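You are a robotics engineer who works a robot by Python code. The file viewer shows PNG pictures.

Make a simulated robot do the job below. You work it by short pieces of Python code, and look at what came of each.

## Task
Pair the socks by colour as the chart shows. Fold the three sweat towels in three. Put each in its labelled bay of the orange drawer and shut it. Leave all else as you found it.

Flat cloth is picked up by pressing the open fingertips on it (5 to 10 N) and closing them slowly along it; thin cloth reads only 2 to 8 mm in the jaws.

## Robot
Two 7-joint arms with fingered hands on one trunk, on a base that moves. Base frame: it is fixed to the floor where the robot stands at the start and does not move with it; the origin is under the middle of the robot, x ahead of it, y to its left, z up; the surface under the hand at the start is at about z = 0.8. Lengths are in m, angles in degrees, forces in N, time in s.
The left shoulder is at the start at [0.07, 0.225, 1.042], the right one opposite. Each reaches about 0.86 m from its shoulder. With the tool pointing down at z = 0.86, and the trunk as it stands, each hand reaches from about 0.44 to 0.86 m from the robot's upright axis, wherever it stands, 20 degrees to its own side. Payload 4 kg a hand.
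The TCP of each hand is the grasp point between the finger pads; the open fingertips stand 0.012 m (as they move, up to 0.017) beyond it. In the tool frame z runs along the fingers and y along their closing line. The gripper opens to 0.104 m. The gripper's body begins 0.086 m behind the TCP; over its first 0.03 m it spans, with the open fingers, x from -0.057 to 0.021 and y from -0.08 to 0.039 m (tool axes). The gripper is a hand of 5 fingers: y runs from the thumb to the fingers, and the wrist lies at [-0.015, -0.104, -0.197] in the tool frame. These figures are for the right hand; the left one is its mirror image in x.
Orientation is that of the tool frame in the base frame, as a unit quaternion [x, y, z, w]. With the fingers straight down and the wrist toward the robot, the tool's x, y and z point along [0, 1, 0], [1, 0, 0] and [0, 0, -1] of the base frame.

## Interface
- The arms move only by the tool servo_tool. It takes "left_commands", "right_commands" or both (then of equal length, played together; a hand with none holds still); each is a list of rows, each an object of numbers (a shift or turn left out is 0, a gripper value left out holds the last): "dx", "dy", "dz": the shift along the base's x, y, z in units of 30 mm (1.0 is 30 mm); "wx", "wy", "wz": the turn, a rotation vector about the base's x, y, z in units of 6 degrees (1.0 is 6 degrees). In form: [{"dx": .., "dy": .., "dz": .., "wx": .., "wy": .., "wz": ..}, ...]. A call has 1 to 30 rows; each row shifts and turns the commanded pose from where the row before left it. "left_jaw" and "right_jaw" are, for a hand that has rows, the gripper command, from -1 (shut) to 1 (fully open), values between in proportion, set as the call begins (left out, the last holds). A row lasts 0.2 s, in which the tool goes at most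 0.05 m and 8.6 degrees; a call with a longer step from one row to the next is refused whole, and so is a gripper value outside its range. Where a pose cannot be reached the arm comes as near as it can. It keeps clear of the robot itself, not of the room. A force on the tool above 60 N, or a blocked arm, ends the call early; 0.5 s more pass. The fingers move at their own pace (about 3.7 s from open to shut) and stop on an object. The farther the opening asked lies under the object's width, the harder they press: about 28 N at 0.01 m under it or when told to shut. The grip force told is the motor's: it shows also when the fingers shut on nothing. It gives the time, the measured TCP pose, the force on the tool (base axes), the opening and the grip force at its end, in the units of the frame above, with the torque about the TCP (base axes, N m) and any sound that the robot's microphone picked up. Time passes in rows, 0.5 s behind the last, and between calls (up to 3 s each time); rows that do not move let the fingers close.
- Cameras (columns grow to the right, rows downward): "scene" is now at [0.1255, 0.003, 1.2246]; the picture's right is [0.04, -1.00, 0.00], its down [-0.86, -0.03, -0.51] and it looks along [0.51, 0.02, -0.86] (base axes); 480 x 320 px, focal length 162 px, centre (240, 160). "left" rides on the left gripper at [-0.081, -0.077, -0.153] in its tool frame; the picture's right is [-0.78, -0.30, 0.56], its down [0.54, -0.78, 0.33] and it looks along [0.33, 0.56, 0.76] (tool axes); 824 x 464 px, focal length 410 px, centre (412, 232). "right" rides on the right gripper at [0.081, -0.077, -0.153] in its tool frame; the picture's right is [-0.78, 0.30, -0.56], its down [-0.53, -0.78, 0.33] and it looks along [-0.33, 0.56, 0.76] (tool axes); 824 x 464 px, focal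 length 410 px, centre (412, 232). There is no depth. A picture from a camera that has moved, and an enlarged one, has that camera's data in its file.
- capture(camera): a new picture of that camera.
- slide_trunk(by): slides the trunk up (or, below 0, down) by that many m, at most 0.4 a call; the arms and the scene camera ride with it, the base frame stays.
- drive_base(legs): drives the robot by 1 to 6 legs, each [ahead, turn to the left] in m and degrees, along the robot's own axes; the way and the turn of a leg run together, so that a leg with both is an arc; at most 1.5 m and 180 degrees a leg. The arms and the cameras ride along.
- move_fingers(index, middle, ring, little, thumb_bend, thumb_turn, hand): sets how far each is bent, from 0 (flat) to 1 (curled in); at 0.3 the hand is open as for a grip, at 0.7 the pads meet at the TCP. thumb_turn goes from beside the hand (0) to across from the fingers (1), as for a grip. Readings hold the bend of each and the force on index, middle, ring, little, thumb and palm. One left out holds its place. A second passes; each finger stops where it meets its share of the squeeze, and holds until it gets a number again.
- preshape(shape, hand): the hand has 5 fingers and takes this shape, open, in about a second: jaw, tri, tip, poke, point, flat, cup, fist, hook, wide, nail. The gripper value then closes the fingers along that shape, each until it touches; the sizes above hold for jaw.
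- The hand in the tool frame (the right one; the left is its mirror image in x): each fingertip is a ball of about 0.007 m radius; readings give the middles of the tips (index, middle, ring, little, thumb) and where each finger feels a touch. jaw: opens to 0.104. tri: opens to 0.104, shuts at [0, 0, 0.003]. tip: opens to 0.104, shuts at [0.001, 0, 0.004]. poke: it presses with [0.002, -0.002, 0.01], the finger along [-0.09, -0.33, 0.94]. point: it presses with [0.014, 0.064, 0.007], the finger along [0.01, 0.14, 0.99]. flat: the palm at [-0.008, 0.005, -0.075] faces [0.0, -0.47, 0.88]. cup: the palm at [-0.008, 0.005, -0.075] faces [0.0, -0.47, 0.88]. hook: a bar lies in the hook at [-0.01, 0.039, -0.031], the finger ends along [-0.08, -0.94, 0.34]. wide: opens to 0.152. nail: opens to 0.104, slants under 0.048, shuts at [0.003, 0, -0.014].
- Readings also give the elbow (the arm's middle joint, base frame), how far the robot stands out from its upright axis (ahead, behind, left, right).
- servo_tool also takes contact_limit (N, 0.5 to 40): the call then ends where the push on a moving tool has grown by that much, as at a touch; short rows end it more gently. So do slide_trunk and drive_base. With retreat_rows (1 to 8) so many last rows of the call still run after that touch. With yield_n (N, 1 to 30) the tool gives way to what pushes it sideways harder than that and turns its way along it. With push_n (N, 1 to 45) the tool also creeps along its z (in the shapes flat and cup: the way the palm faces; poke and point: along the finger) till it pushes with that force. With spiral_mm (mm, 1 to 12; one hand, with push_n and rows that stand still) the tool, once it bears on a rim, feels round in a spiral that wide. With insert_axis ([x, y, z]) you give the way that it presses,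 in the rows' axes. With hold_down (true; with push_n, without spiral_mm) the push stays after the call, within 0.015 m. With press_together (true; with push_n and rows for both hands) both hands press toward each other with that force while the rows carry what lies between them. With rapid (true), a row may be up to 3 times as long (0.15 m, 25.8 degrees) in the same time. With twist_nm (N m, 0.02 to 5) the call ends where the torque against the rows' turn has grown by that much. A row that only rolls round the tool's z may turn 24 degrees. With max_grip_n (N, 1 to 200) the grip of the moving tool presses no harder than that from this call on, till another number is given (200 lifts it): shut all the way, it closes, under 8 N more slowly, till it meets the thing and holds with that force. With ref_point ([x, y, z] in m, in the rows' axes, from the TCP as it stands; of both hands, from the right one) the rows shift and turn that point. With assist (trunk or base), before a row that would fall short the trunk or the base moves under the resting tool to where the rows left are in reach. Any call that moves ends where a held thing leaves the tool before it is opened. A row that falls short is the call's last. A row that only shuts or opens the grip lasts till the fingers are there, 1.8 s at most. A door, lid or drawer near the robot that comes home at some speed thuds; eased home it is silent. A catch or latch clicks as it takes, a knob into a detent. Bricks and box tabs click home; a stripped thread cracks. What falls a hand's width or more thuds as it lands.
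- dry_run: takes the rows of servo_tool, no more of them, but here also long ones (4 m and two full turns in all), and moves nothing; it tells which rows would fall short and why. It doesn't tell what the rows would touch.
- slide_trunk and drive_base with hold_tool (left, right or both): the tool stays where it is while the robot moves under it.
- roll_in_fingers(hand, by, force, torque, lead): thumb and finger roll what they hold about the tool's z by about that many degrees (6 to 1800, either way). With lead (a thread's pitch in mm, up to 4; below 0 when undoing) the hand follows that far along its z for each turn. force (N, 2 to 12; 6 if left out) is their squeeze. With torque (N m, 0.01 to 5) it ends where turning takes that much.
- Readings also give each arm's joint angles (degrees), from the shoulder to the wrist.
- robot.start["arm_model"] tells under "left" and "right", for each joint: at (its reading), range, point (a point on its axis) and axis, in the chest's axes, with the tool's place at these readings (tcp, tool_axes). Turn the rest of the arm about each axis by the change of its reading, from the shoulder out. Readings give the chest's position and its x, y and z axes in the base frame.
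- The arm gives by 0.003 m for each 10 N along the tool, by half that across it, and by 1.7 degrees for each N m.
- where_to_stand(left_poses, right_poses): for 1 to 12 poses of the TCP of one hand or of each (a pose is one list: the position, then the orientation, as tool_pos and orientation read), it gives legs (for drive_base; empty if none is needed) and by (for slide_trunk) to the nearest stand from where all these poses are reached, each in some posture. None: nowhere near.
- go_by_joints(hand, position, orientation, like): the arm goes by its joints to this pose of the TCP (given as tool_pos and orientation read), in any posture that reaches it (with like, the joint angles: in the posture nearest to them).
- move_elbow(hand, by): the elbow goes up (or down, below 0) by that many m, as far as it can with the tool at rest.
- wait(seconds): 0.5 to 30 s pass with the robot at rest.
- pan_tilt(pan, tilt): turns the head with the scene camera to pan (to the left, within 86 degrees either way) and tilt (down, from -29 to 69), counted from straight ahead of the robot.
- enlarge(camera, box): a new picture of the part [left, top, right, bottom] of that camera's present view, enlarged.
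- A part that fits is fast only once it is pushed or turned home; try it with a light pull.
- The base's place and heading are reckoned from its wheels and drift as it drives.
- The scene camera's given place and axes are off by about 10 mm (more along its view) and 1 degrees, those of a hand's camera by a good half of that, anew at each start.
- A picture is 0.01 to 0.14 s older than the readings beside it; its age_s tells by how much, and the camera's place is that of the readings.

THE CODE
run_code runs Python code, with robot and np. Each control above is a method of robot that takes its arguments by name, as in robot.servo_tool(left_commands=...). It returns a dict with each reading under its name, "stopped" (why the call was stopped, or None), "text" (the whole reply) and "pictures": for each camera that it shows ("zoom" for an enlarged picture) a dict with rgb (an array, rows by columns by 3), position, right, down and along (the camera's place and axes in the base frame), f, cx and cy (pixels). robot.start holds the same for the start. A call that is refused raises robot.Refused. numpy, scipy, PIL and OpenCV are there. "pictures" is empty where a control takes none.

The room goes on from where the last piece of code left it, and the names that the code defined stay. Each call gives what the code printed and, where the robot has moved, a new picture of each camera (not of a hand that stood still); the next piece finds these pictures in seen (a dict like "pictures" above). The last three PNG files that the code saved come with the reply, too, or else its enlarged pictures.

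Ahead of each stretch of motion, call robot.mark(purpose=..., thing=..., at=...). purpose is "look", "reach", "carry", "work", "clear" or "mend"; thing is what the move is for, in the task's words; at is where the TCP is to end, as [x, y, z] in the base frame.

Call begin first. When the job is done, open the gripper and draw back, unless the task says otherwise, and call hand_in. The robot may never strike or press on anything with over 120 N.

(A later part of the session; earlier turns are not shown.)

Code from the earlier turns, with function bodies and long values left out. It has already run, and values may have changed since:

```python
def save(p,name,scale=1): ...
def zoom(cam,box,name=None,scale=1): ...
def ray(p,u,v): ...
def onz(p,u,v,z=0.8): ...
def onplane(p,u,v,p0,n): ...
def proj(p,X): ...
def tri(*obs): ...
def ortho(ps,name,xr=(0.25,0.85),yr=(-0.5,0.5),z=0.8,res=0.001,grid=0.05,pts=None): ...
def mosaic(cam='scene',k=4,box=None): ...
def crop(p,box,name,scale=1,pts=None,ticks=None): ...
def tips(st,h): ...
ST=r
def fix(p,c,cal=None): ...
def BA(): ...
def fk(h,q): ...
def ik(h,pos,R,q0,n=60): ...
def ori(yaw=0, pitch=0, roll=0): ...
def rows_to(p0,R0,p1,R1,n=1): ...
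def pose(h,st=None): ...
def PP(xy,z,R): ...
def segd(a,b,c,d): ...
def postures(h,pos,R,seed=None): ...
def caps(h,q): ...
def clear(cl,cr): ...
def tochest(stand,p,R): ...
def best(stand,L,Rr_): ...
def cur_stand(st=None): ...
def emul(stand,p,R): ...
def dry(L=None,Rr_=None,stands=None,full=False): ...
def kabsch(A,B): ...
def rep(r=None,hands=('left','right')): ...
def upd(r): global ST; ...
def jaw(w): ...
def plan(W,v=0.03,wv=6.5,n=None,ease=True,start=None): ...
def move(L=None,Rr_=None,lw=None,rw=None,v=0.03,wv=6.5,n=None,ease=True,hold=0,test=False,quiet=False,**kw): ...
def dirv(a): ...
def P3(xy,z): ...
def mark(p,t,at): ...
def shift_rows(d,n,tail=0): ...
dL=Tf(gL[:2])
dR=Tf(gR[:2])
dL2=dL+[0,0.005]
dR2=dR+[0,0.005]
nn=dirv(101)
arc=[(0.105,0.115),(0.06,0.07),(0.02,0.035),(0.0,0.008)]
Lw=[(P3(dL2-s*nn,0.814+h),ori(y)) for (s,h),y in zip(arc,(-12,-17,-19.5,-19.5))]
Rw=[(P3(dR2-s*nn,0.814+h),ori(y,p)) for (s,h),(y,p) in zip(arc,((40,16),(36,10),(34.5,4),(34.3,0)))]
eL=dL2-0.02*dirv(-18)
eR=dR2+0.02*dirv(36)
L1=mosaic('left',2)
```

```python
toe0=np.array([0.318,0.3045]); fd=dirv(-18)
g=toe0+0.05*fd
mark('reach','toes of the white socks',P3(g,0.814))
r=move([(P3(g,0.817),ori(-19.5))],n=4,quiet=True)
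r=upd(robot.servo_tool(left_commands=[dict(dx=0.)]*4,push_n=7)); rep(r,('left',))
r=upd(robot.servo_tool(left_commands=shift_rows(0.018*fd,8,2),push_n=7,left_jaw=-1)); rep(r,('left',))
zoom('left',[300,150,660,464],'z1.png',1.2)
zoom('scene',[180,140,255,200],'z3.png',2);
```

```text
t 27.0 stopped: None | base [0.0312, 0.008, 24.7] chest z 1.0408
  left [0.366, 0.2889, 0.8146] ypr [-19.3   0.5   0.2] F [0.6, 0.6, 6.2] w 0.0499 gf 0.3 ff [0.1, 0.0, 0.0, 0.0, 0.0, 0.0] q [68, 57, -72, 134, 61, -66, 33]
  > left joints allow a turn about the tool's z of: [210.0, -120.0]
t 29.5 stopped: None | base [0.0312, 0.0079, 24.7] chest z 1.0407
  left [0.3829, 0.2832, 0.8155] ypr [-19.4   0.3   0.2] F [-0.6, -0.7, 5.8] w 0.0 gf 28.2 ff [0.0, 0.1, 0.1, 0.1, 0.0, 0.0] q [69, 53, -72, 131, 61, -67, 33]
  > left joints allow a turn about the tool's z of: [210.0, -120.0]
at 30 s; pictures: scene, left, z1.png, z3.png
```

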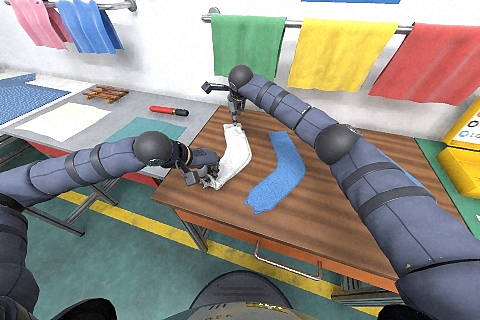

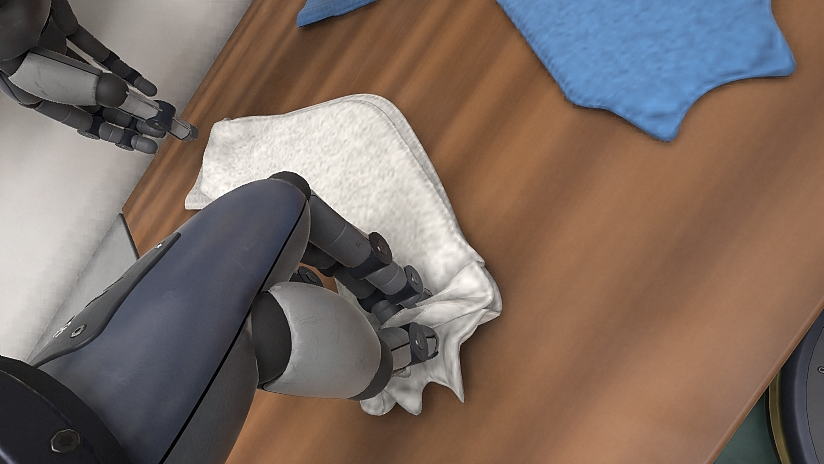

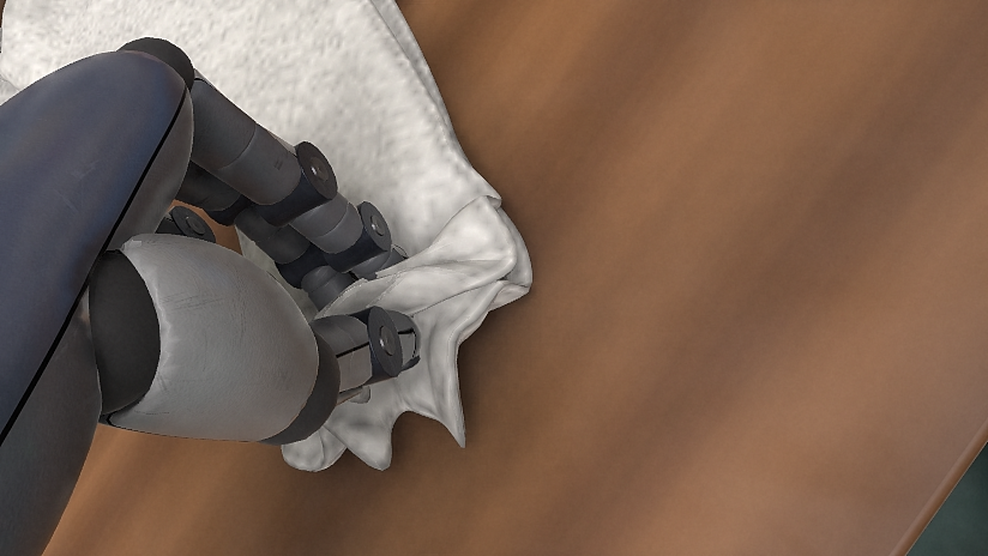

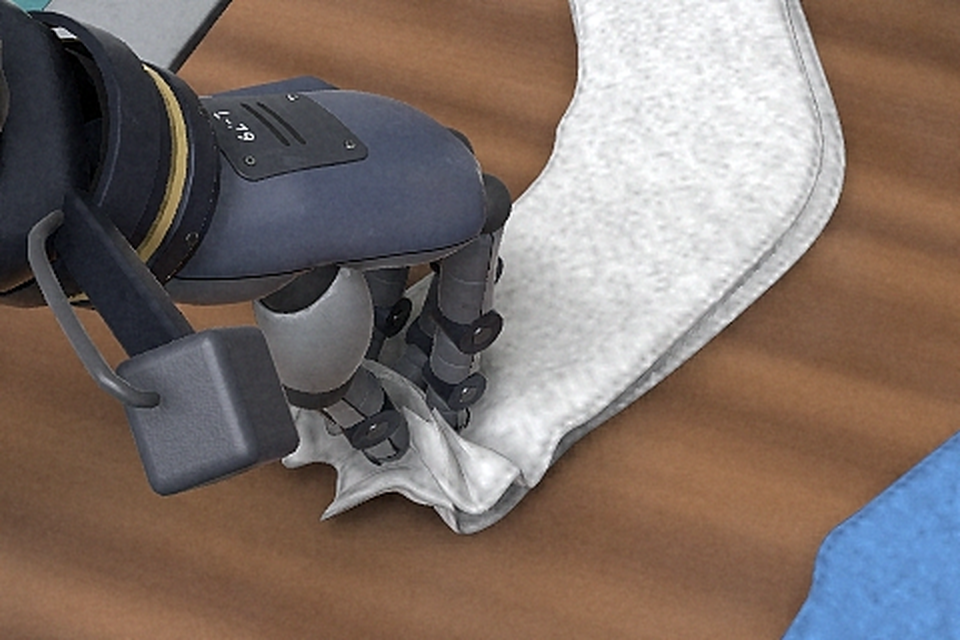

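```python
g,_=pose('left'); F1=np.array([0.4626,0.2575]); cd=dirv(9)
end=F1+0.072*cd
mark('work','white socks',P3(end,0.828))
Lw=[(P3(g[:2]+0.02*fd,0.845),ori(-17,2)),(P3(F1-0.005*fd,0.882),ori(-5,8))]
move(Lw+[(P3(end,0.83),ori(9,12))],test=True)
r=move(Lw,v=0.02)
zoom('scene',[180,125,270,190],'z3.png',2);
```

```text
9 rows: every row is in reach
t 31.9 stopped: None | base [0.0312, 0.008, 24.7] chest z 1.0407
  left [0.4579, 0.2594, 0.8791] ypr [-5.2  7.6 -0.3] F [-0.6, 0.1, 1.1] w 0.0 gf 28.2 ff [0.1, 0.0, 0.1, 0.0, 0.1, 0.1] q [75, 40, -69, 124, 52, -77, 51]
  > left joints allow a turn about the tool's z of: [130.0, -120.0]
at 32 s; pictures: scene, left, z3.png
```

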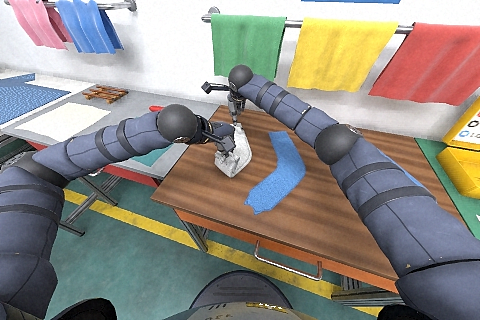

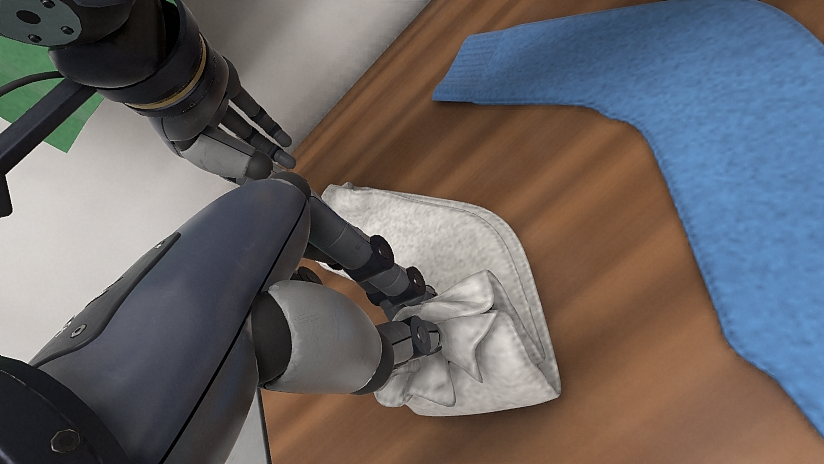

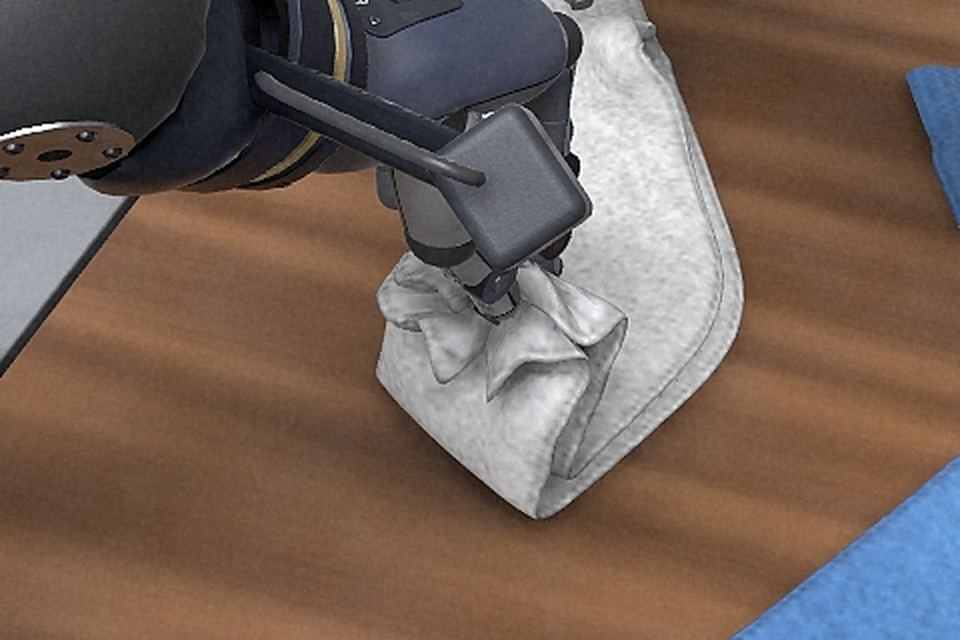

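```python
end=np.array([0.538,0.263])
r=move([(P3(end-0.03*cd,0.858),ori(2,10)),(P3(end,0.829),ori(7,10))],v=0.02)
mark('clear','white socks',[0.43,0.2,0.93])
r=move([(P3(end,0.831),ori(7,10))],lw=0.03,n=4,quiet=True)
r=move([(P3(end,0.87),ori(7,10)),(np.array([0.43,0.33,0.91]),ori(-10,5))],v=0.03)
M=mosaic('scene',4,box=[170,100,280,200])
ortho(fix(M,'scene'),'o1.png',xr=(0.38,0.78),yr=(0.1,0.45),z=0.808,res=0.0005)
zoom('scene',[195,115,285,185],'z3.png',2);
```

```text
t 37.4 stopped: None | base [0.0312, 0.008, 24.7] chest z 1.0409
  left [0.5376, 0.2626, 0.8291] ypr [ 6.7 10.   0.1] F [-0.9, 0.7, 1.8] w 0.0 gf 27.9 ff [0.0, 0.1, 0.1, 0.1, 0.0, 0.1] q [72, 29, -75, 110, 36, -76, 60]
  > left joints allow a turn about the tool's z of: [110.0, -70.0]
t 40.0 stopped: stopped in row 3 (left hand): the held thing left the tool; the commanded pose is now the measured one | base [0.0312, 0.008, 24.7] chest z 1.0409
  left [0.5373, 0.2641, 0.8686] ypr [ 6.5 10.1 -0.4] F [0.0, 0.5, -0.1] w 0.031 gf 0.1 ff [0.1, 0.1, 0.0, 0.0, 0.1, 0.0] q [75, 29, -71, 110, 41, -79, 58]
  > left joints allow a turn about the tool's z of: [100.0, -70.0]
  > stopped in row 3 (left hand): the held thing left the tool; the commanded pose is now the measured one
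at 40 s; pictures: scene, left, o1.png, z3.png
```

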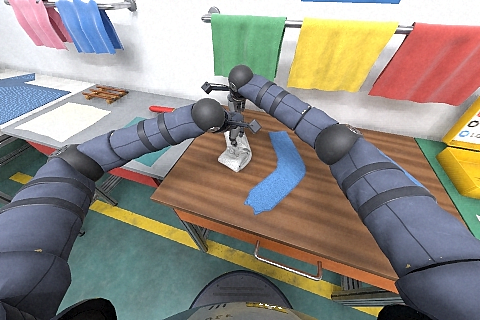

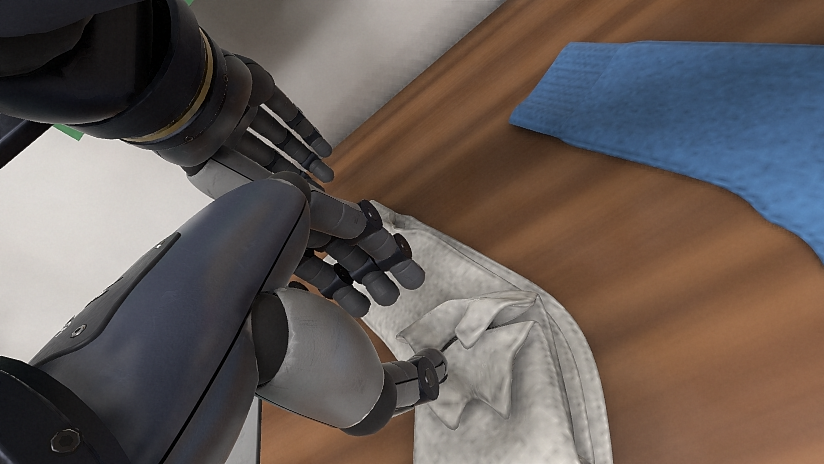

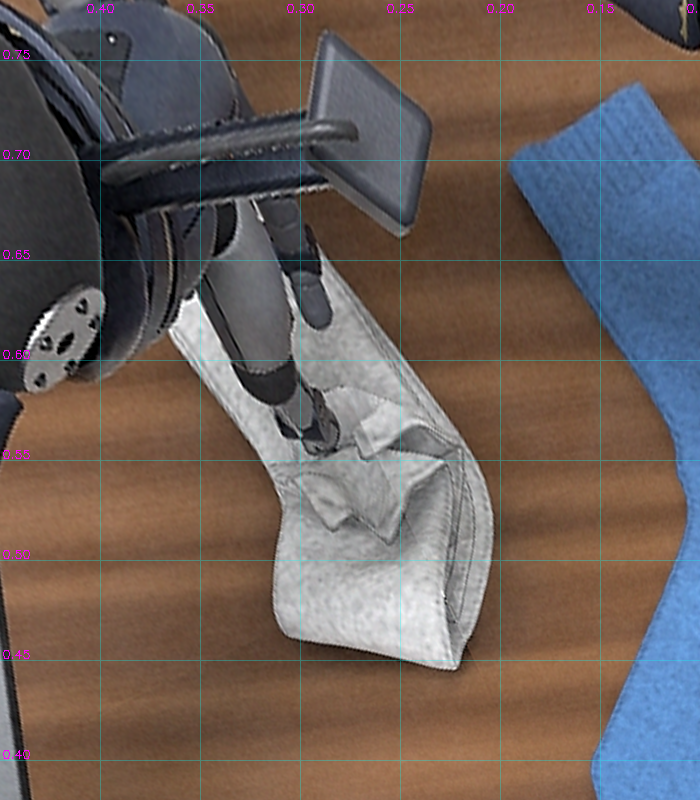

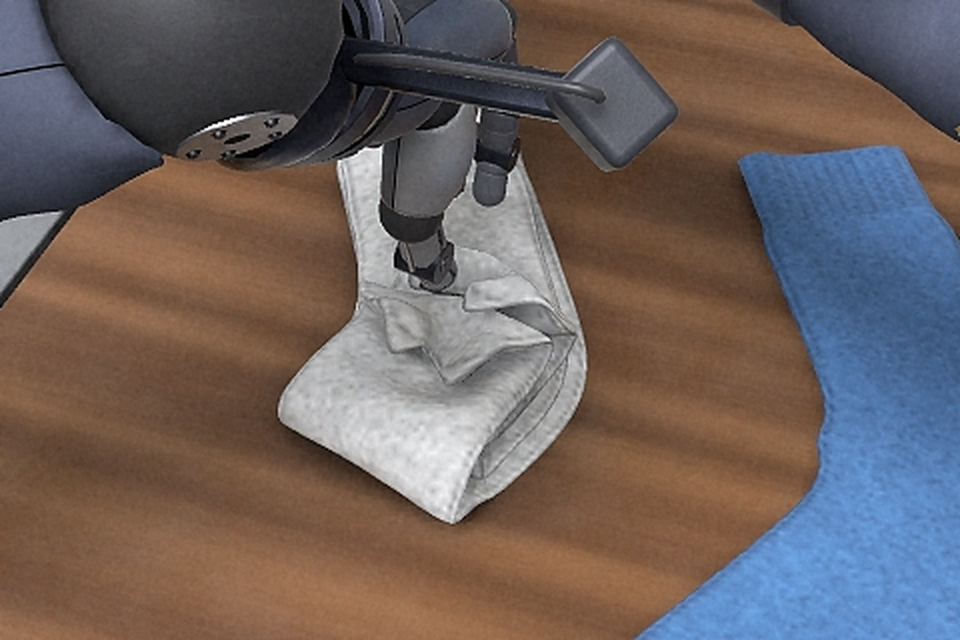

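```python
cuf0=np.array([0.692,0.366]); ld=dirv(36)
g=cuf0-0.039*ld
Lw=[(np.array([0.51,0.33,0.90]),ori(0,8)),(np.array([0.46,0.46,0.91]),ori(0,5))]
Rw=[(P3(g,0.852),ori(34.3)),(P3(g,0.83),ori(35))]
move(Lw,Rw,test=True)
mark('reach','cuffs of the white socks',P3(g,0.814))
r=move(Lw,Rw,lw=0.05,rw=0.046,v=0.035)
M=mosaic('scene',4,box=[170,100,280,200])
ortho(fix(M,'scene'),'o1.png',xr=(0.38,0.78),yr=(0.1,0.45),z=0.808,res=0.0005)
ortho(fix(seen['right'] if False else r['pictures']['right'],'right'),'o2.png',xr=(0.55,0.78),yr=(0.22,0.45),z=0.806,res=0.0005,pts=tips(ST,'right'))
zoom('scene',[195,115,285,185],'z3.png',2);
```

```text
10 rows: every row is in reach
t 42.3 stopped: None | base [0.0312, 0.008, 24.7] chest z 1.0404
  left [0.4602, 0.4605, 0.9099] ypr [ 0.   4.9 -0.2] F [1.1, -1.3, 0.5] w 0.0491 gf 0.0 ff [0.1, 0.0, 0.1, 0.0, 0.0, 0.1] q [76, 58, -61, 106, 72, -69, 22]
  right [0.6603, 0.3433, 0.8302] ypr [34.9 -0.   0.3] F [1.5, 0.0, -0.7] w 0.0453 gf 0.0 ff [0.0, 0.0, 0.0, 0.0, 0.0, 0.1] q [79, 0, -69, 53, -134, 70, -139]
  > left joints allow a turn about the tool's z of: [170.0, -160.0]
  > right joints allow a turn about the tool's z of: [40.0, -20.0]
Traceback (most recent call last):
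  File "code29", line 10, in <module>
    ortho(fix(seen['right'] if False else r['pictures']['right'],'right'),'o2.png',xr=(0.55,0.78),yr=(0.22,0.45),z=0.806,res=0.0005,pts=tips(ST,'right'))
                                          ~~~~~~~~~~~~~^^^^^^^^^
KeyError: 'right'
at 42 s; pictures: scene, right, left, o1.png
```

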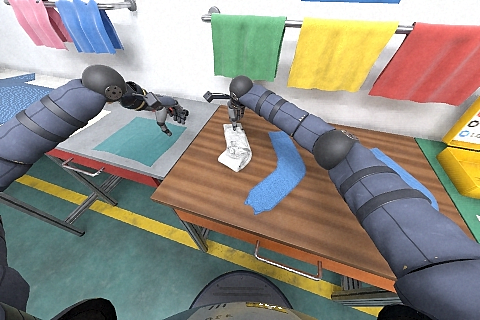

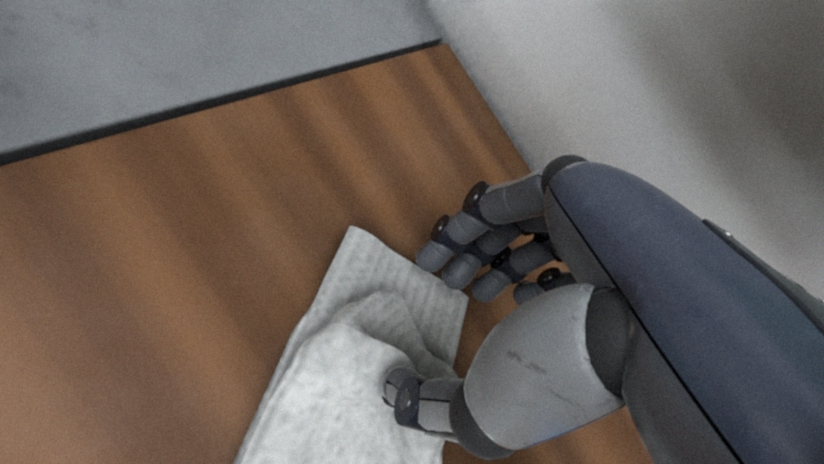

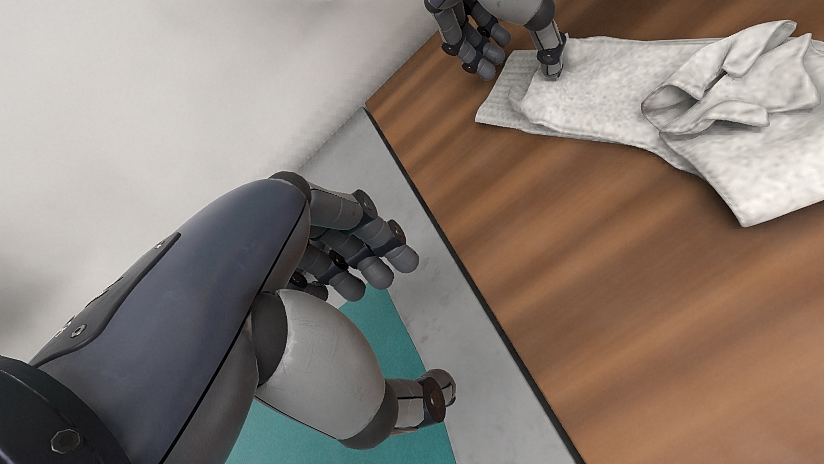

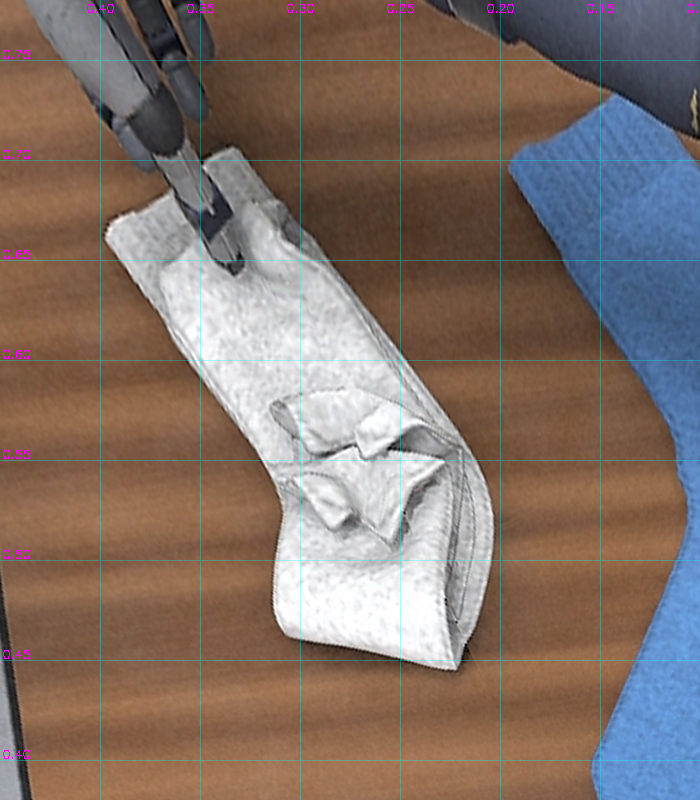

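```python
def cap(c): return fix(robot.capture(camera=c)['pictures'][c],c)
ortho(cap('right'),'o2.png',xr=(0.55,0.78),yr=(0.22,0.45),z=0.805,res=0.0004,pts=tips(ST,'right'))
zoom('left',[440,0,824,250],'z1.png',1.3);
```

```text
at 42 s; pictures: o2.png, z1.png
```

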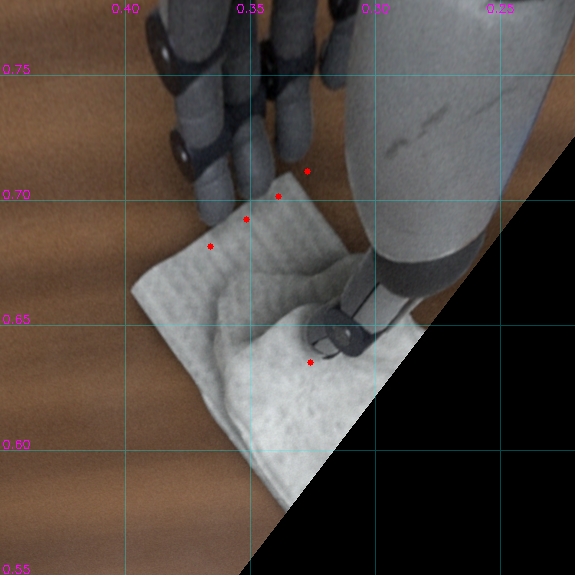

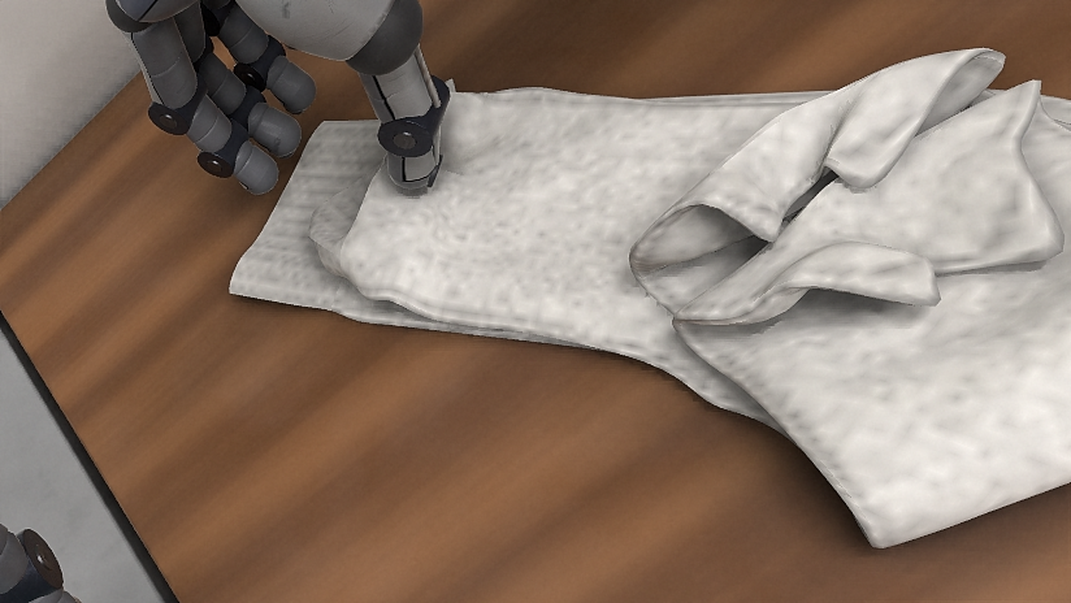

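```python
def pinch(h,g,R,inward,w,zc=0.817,push=7,pre=None):
    W=(pre or [])+[(P3(g,zc),R)]
    r=move(*((W,None) if h=='left' else (None,W)),v=0.02,quiet=True)
    r=upd(robot.servo_tool(**{h+'_commands':[dict(dx=0.)]*3},push_n=push))
    print('pressed',r[h+'_tool_pos'],r[h+'_force'])
    n=int(np.ceil(w/0.028/0.2))
    r=upd(robot.servo_tool(**{h+'_commands':shift_rows(np.array(inward),max(1,n-1),2),h+'_jaw':-1},push_n=push)); rep(r,(h,))
g=cuf0-0.043*ld
pinch('right',g,ori(35),-0.016*ld,0.046)
g,_=pose('right')
end=np.array([0.482,0.26]); F2=np.array([0.565,0.277])
mark('work','white socks',P3(end,0.838))
Rw=[(P3(g[:2]-0.02*ld,0.848),ori(33,-2)),(P3(F2,0.895),ori(22,-8))]
move(None,Rw+[(P3(end+0.035*cd,0.87),ori(15,-12)),(P3(end,0.84),ori(10,-15))],test=True)
r=move(None,Rw,v=0.02)
zoom('scene',[195,115,285,185],'z3.png',2);
```

```text
pressed [0.6566, 0.3406, 0.8152] [1.0, 0.9, 8.0]
t 46.9 stopped: None | base [0.0312, 0.008, 24.7] chest z 1.0404
  right [0.6434, 0.3307, 0.8155] ypr [35.   0.  -0.3] F [-0.9, -2.2, 6.4] w 0.0 gf 27.4 ff [0.0, 0.0, 0.1, 0.0, 0.1, 0.0] q [77, 4, -71, 61, -136, 72, -135]
  > right joints allow a turn about the tool's z of: [50.0, -30.0]
10 rows: every row is in reach
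t 49.3 stopped: None | base [0.0312, 0.008, 24.7] chest z 1.0398
  right [0.5661, 0.2768, 0.8901] ypr [22.1 -7.9 -0. ] F [0.0, -0.5, -1.4] w 0.0 gf 28.0 ff [0.0, 0.0, 0.0, 0.0, 0.1, 0.1] q [84, 9, -70, 81, -127, 97, -114]
  > right joints allow a turn about the tool's z of: [70.0, -50.0]
at 49 s; pictures: scene, right, z3.png
```

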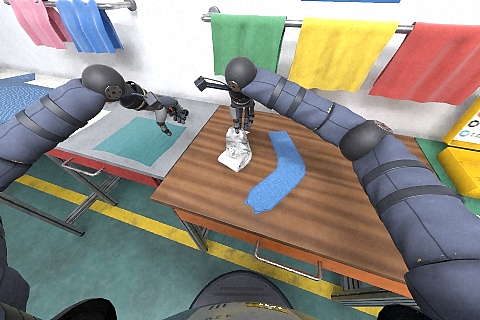

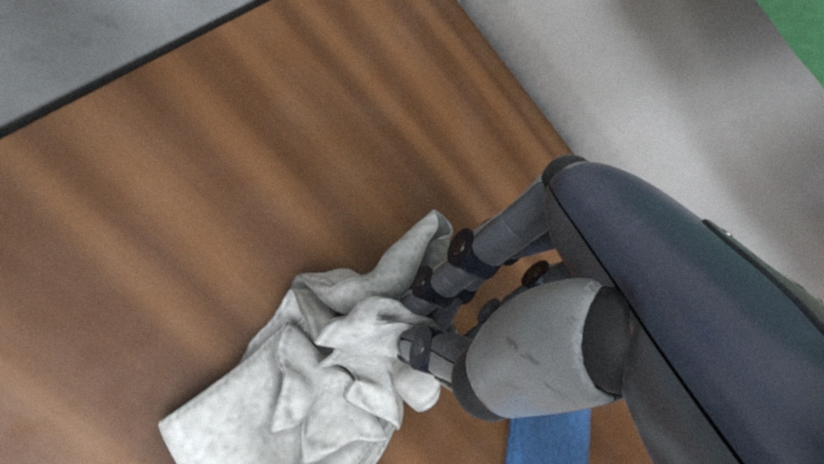

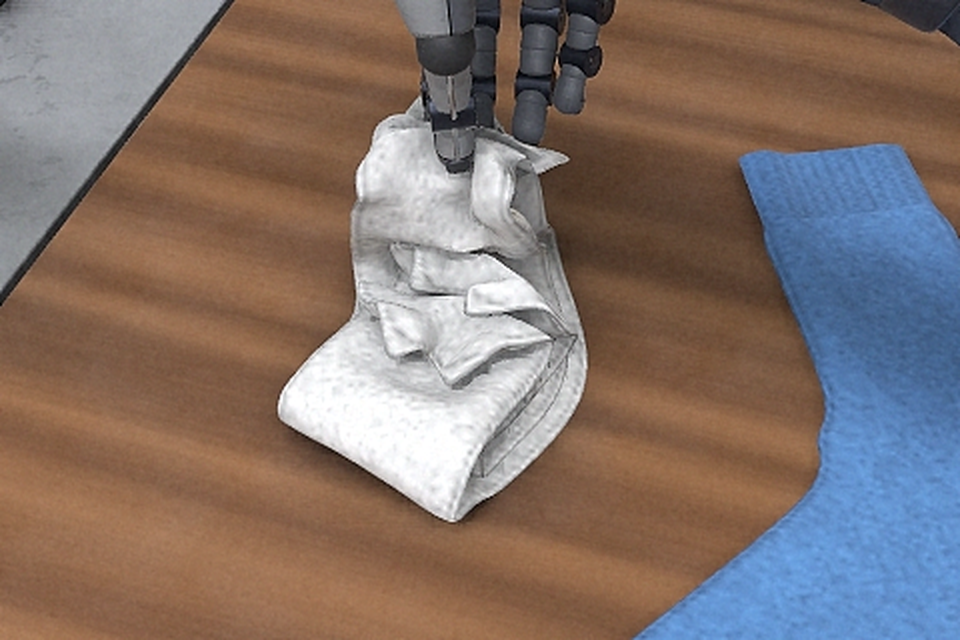

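```python
r=move(None,[(P3(end+0.035*cd,0.872),ori(15,-12)),(P3(end,0.842),ori(10,-15))],v=0.02)
zoom('left',[440,0,824,250],'z1.png',1.3)
zoom('scene',[195,115,285,185],'z3.png',2);
```

```text
t 51.5 stopped: None | base [0.0312, 0.008, 24.7] chest z 1.0413
  right [0.4817, 0.2596, 0.8419] ypr [  9.8 -15.1  -0.1] F [0.0, -0.7, 0.0] w 0.0 gf 28.2 ff [0.0, 0.0, 0.0, 0.0, 0.0, 0.0] q [88, 10, -84, 92, -114, 98, -86]
  > right joints allow a turn about the tool's z of: [80.0, -70.0]
at 51 s; pictures: scene, right, z1.png, z3.png
```

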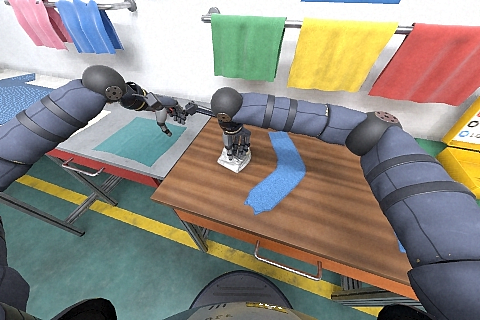

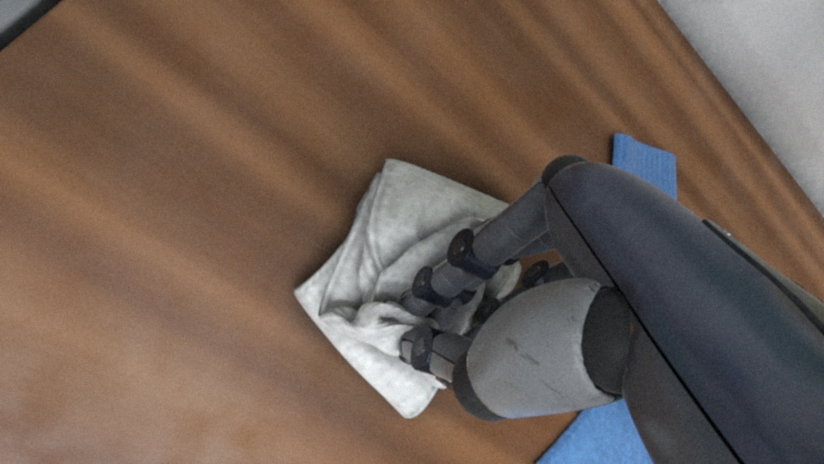

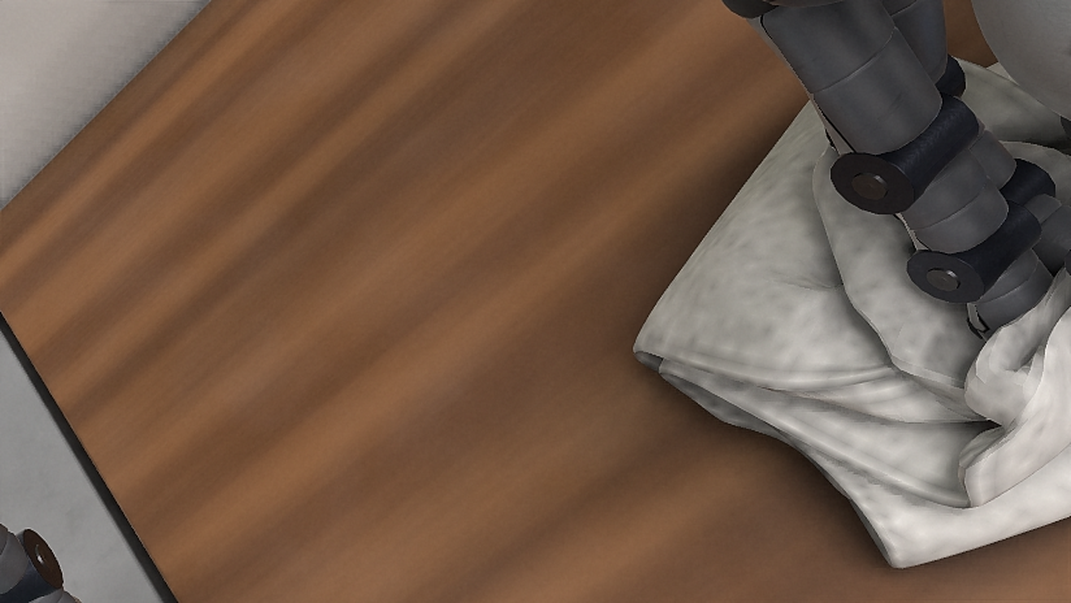

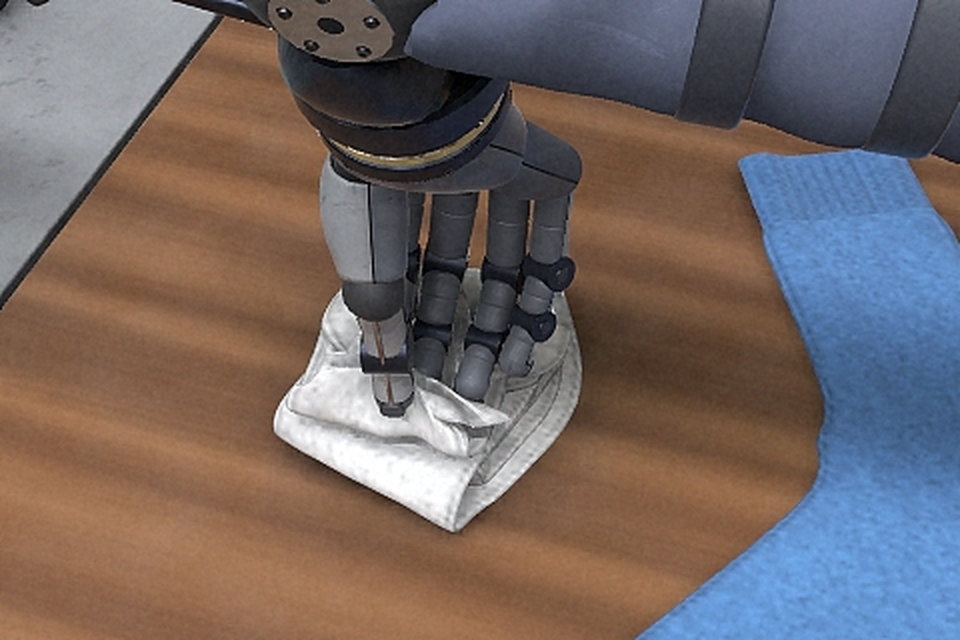

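```python
mark('clear','white socks',[0.47,0.10,0.92])
r=move(None,[(P3(end,0.836),ori(10,-15)),(P3(end+0.004*cd,0.838),ori(10,-15))],rw=0.052,n=8,ease=False,quiet=True)
r=move(None,[(P3(end+0.008*cd,0.875),ori(10,-12)),(np.array([0.47,0.08,0.92]),ori(10,0))],v=0.035)
M=mosaic('scene',4,box=[170,100,280,200])
ortho(fix(M,'scene'),'o1.png',xr=(0.38,0.68),yr=(0.1,0.40),z=0.812,res=0.0005)
zoom('left',[500,0,824,230],'z1.png',1.3)
zoom('scene',[205,130,265,175],'z3.png',2);
```

```text
t 55.8 stopped: None | base [0.0312, 0.008, 24.7] chest z 1.0404
  right [0.4697, 0.0787, 0.9195] ypr [10.2 -0.1  0.3] F [-0.9, 0.3, 0.2] w 0.0519 gf 0.0 ff [0.0, 0.0, 0.0, 0.1, 0.0, 0.1] q [107, 39, -90, 133, -109, 100, -74]
  > right joints allow a turn about the tool's z of: [280.0, -70.0]
at 56 s; pictures: scene, right, o1.png, z1.png, z3.png
```

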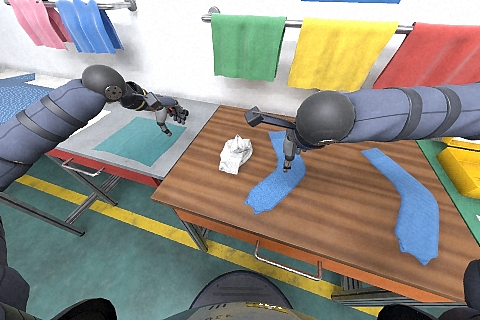

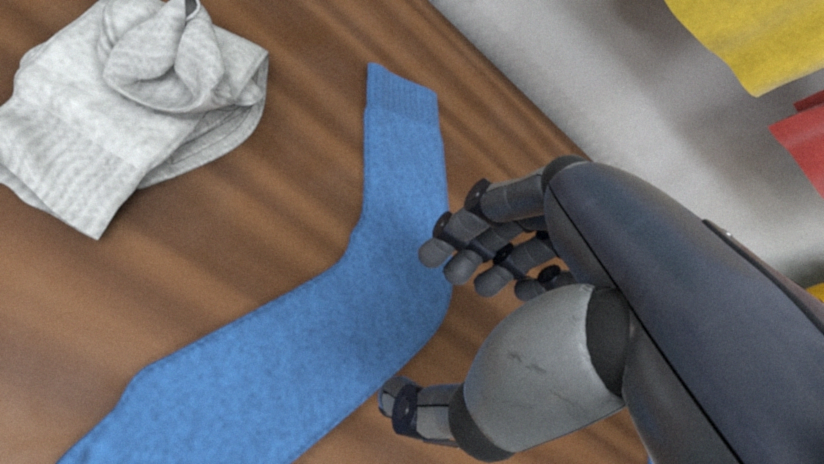

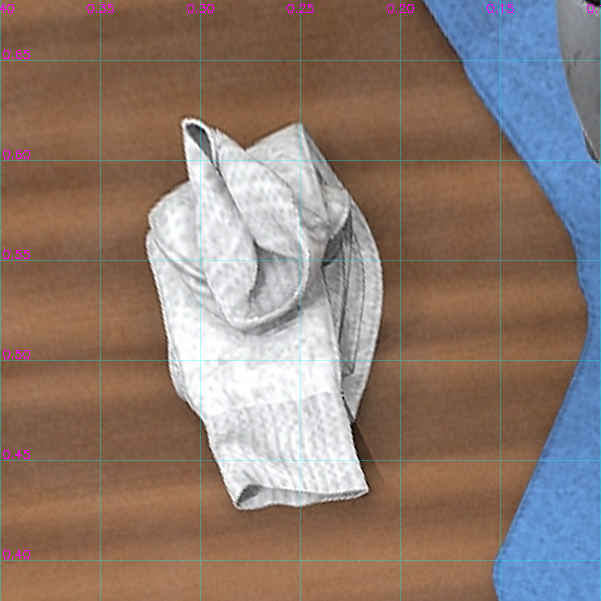

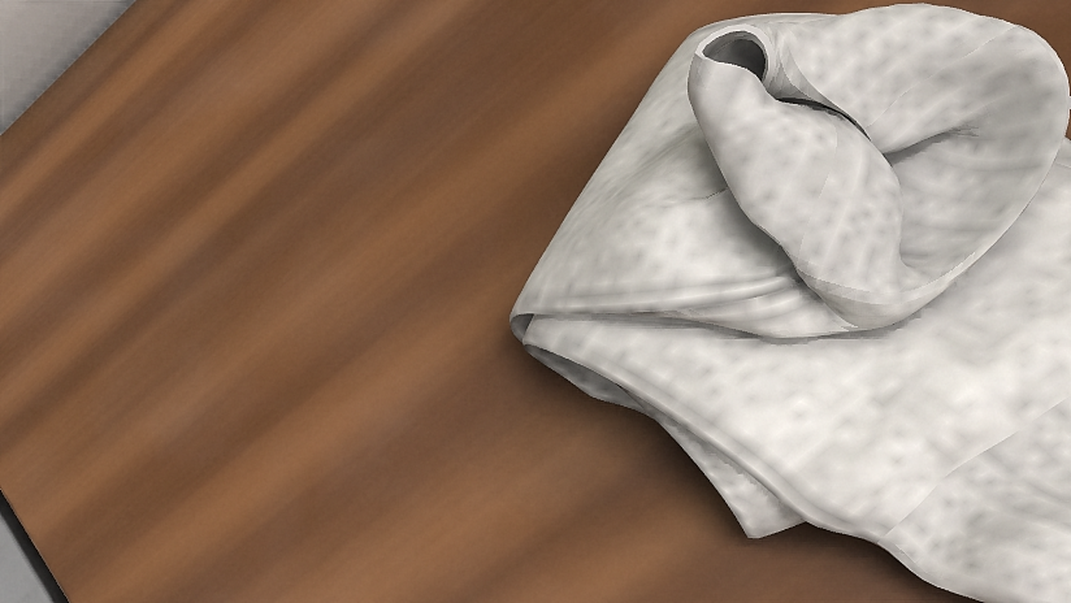

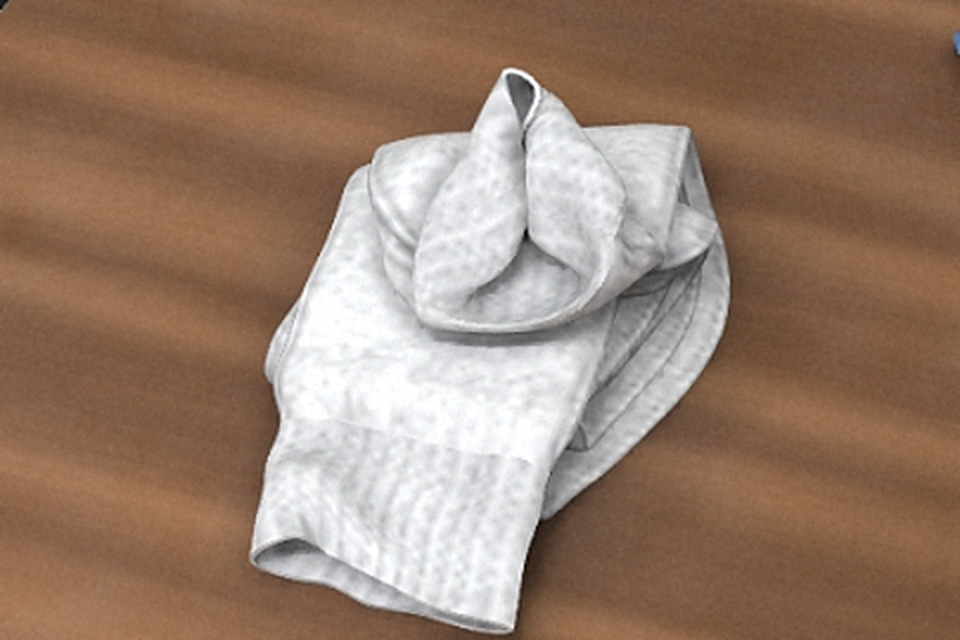

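```python
Ms=fix(M,'scene'); Lc=fix(mosaic('left',3,box=[480,0,824,300]),'left'); Rc=fix(mosaic('right',3,box=[0,0,300,260]),'right')
crop(Ms,[840,520,1060,720],'a.png',4); crop(Lc,[1572,0,2472,800],'l.png',1); crop(Rc,[0,0,900,800],'r.png',1);
```

```text
at 56 s; pictures: a.png, l.png, r.png
```

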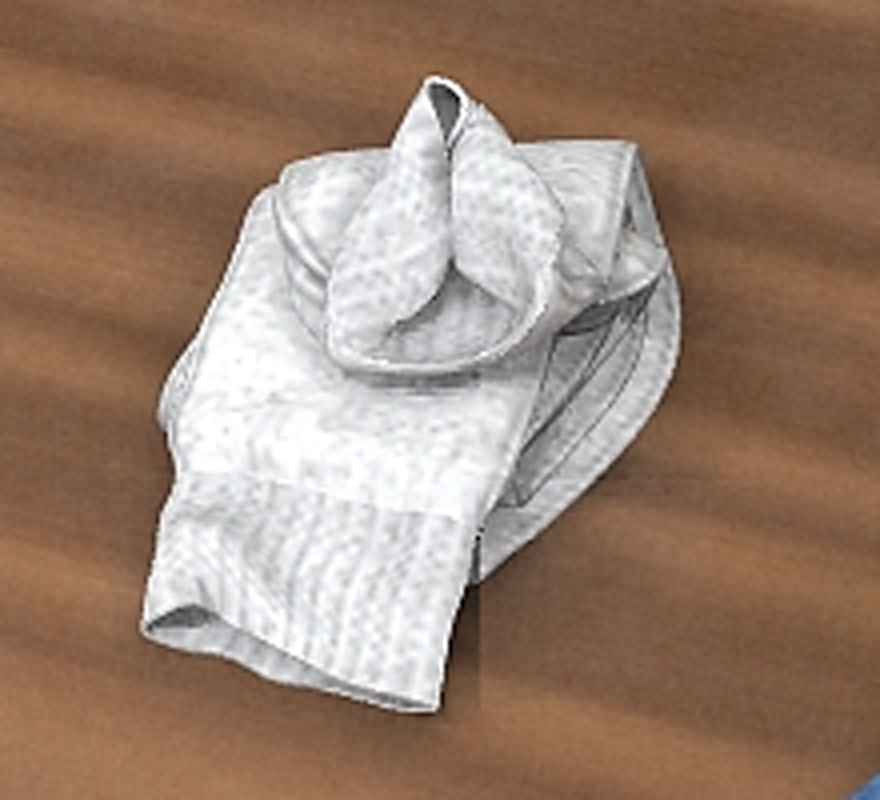

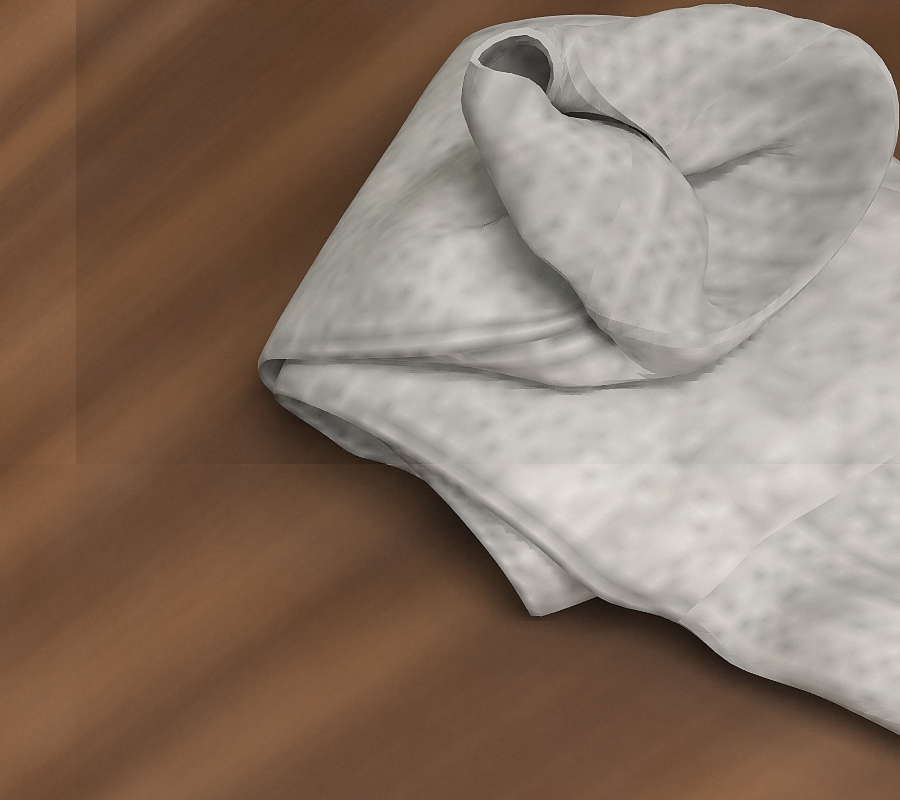

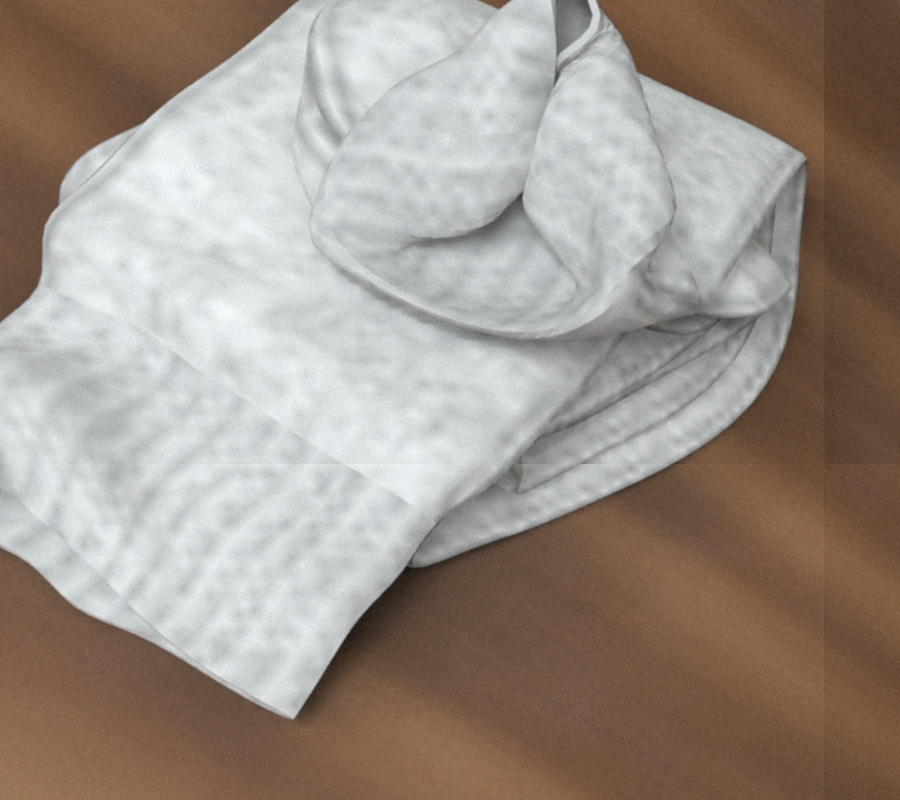

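```python
S=lambda u,v:(Ms,840+u/4,520+v/4); Lf=lambda u,v:(Lc,1572+u,v); Rg=lambda u,v:(Rc,u,v)
for n,o in dict(peak=[S(437,80),Lf(510,45)],lips=[S(452,262),Rg(523,197),Lf(683,177)],F2r=[S(636,145),Rg(806,160)],cuffr=[S(438,710),Rg(295,718)],F1r=[S(478,582),Rg(413,567)],F1l=[S(160,410),Rg(62,195),Lf(533,613)],F2l=[S(275,185),Lf(260,368)],rimL=[S(335,355),Rg(315,235),Lf(660,360)],rimR=[S(560,230),Rg(672,215),Lf(740,5)]).items():
    print(n,*tri(*o))
```

```text
peak [0.5469 0.2705 0.8769] [0.0008939006289165541, 0.0008939006289164254]
lips [0.5278 0.2566 0.8447] [0.0006928799055614175, 0.0016264473805069574, 0.0012919096822019607]
F2r [0.6112 0.246  0.8182] [0.0007416827497298283, 0.0007416827497299378]
cuffr [0.4411 0.2184 0.803 ] [0.0004392041910931591, 0.00043920419109309345]
F1r [0.475  0.2259 0.8053] [0.00026002782156766814, 0.000260027821567672]
F1l [0.4872 0.3132 0.8078] [0.0009806957764158849, 0.0008387421584172787, 0.0010121505845948093]
F2l [0.5605 0.321  0.8198] [0.0022815464485217013, 0.0022815464485217082]
rimL [0.5046 0.2755 0.8289] [0.0007820468541713097, 0.0009746272962734581, 0.0017012211720709488]
rimR [0.5417 0.2358 0.8542] [0.002615320854718853, 0.0012544350119362846, 0.0013867421740079186]
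at 56 s; pictures: none, as the robot has not moved
```

```python
g=np.array([0.540,0.258,0.857])
Lw=[(np.array([0.52,0.32,0.915]),ori(0,3)),(g+[0,0.003,0.04],ori(0,0)),(g,ori(0,0))]
Rw=[(np.array([0.46,0.03,0.92]),ori(10)),(np.array([0.45,-0.02,0.92]),ori(10)),(np.array([0.45,-0.03,0.92]),ori(10))]
move(Lw,Rw,test=True)
mark('mend','cuff of the white socks',g)
r=move(Lw,Rw,lw=0.05,v=0.03,quiet=True)
r=upd(robot.servo_tool(left_commands=[dict(dx=0.)]*2,left_jaw=-1)); rep()
zoom('scene',[205,120,275,175],'z3.png',2);
```

```text
11 rows: right hand would fall short: row 8, 9, 11 (row 8: joint 4 at its end (1 is at the shoulder); short by 0.019 m and 0.0 degrees; the last pose is in reach with the trunk moved by -0.1 m; with assist the robot looks for a place from which the rows are in reach)
t 60.8 stopped: None | base [0.0312, 0.008, 24.7] chest z 1.0397
  left [0.5368, 0.2702, 0.9049] ypr [0.2 1.  0.2] F [-0.2, -0.4, 2.2] w 0.0 gf 4.8 ff [0.0, 0.1, 0.1, 0.0, 0.0, 0.1] q [82, 27, -69, 102, 59, -82, 45]
  right [0.4569, 0.0107, 0.9209] ypr [10.2 -0.  -0.3] F [-0.8, -0.4, 0.0] w 0.0519 gf 0.0 ff [0.0, 0.0, 0.0, 0.1, 0.1, 0.1] q [108, 52, -88, 144, -106, 100, -77]
  > left joints allow a turn about the tool's z of: [130.0, -150.0]
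at 61 s; pictures: scene, right, left, z3.png
```

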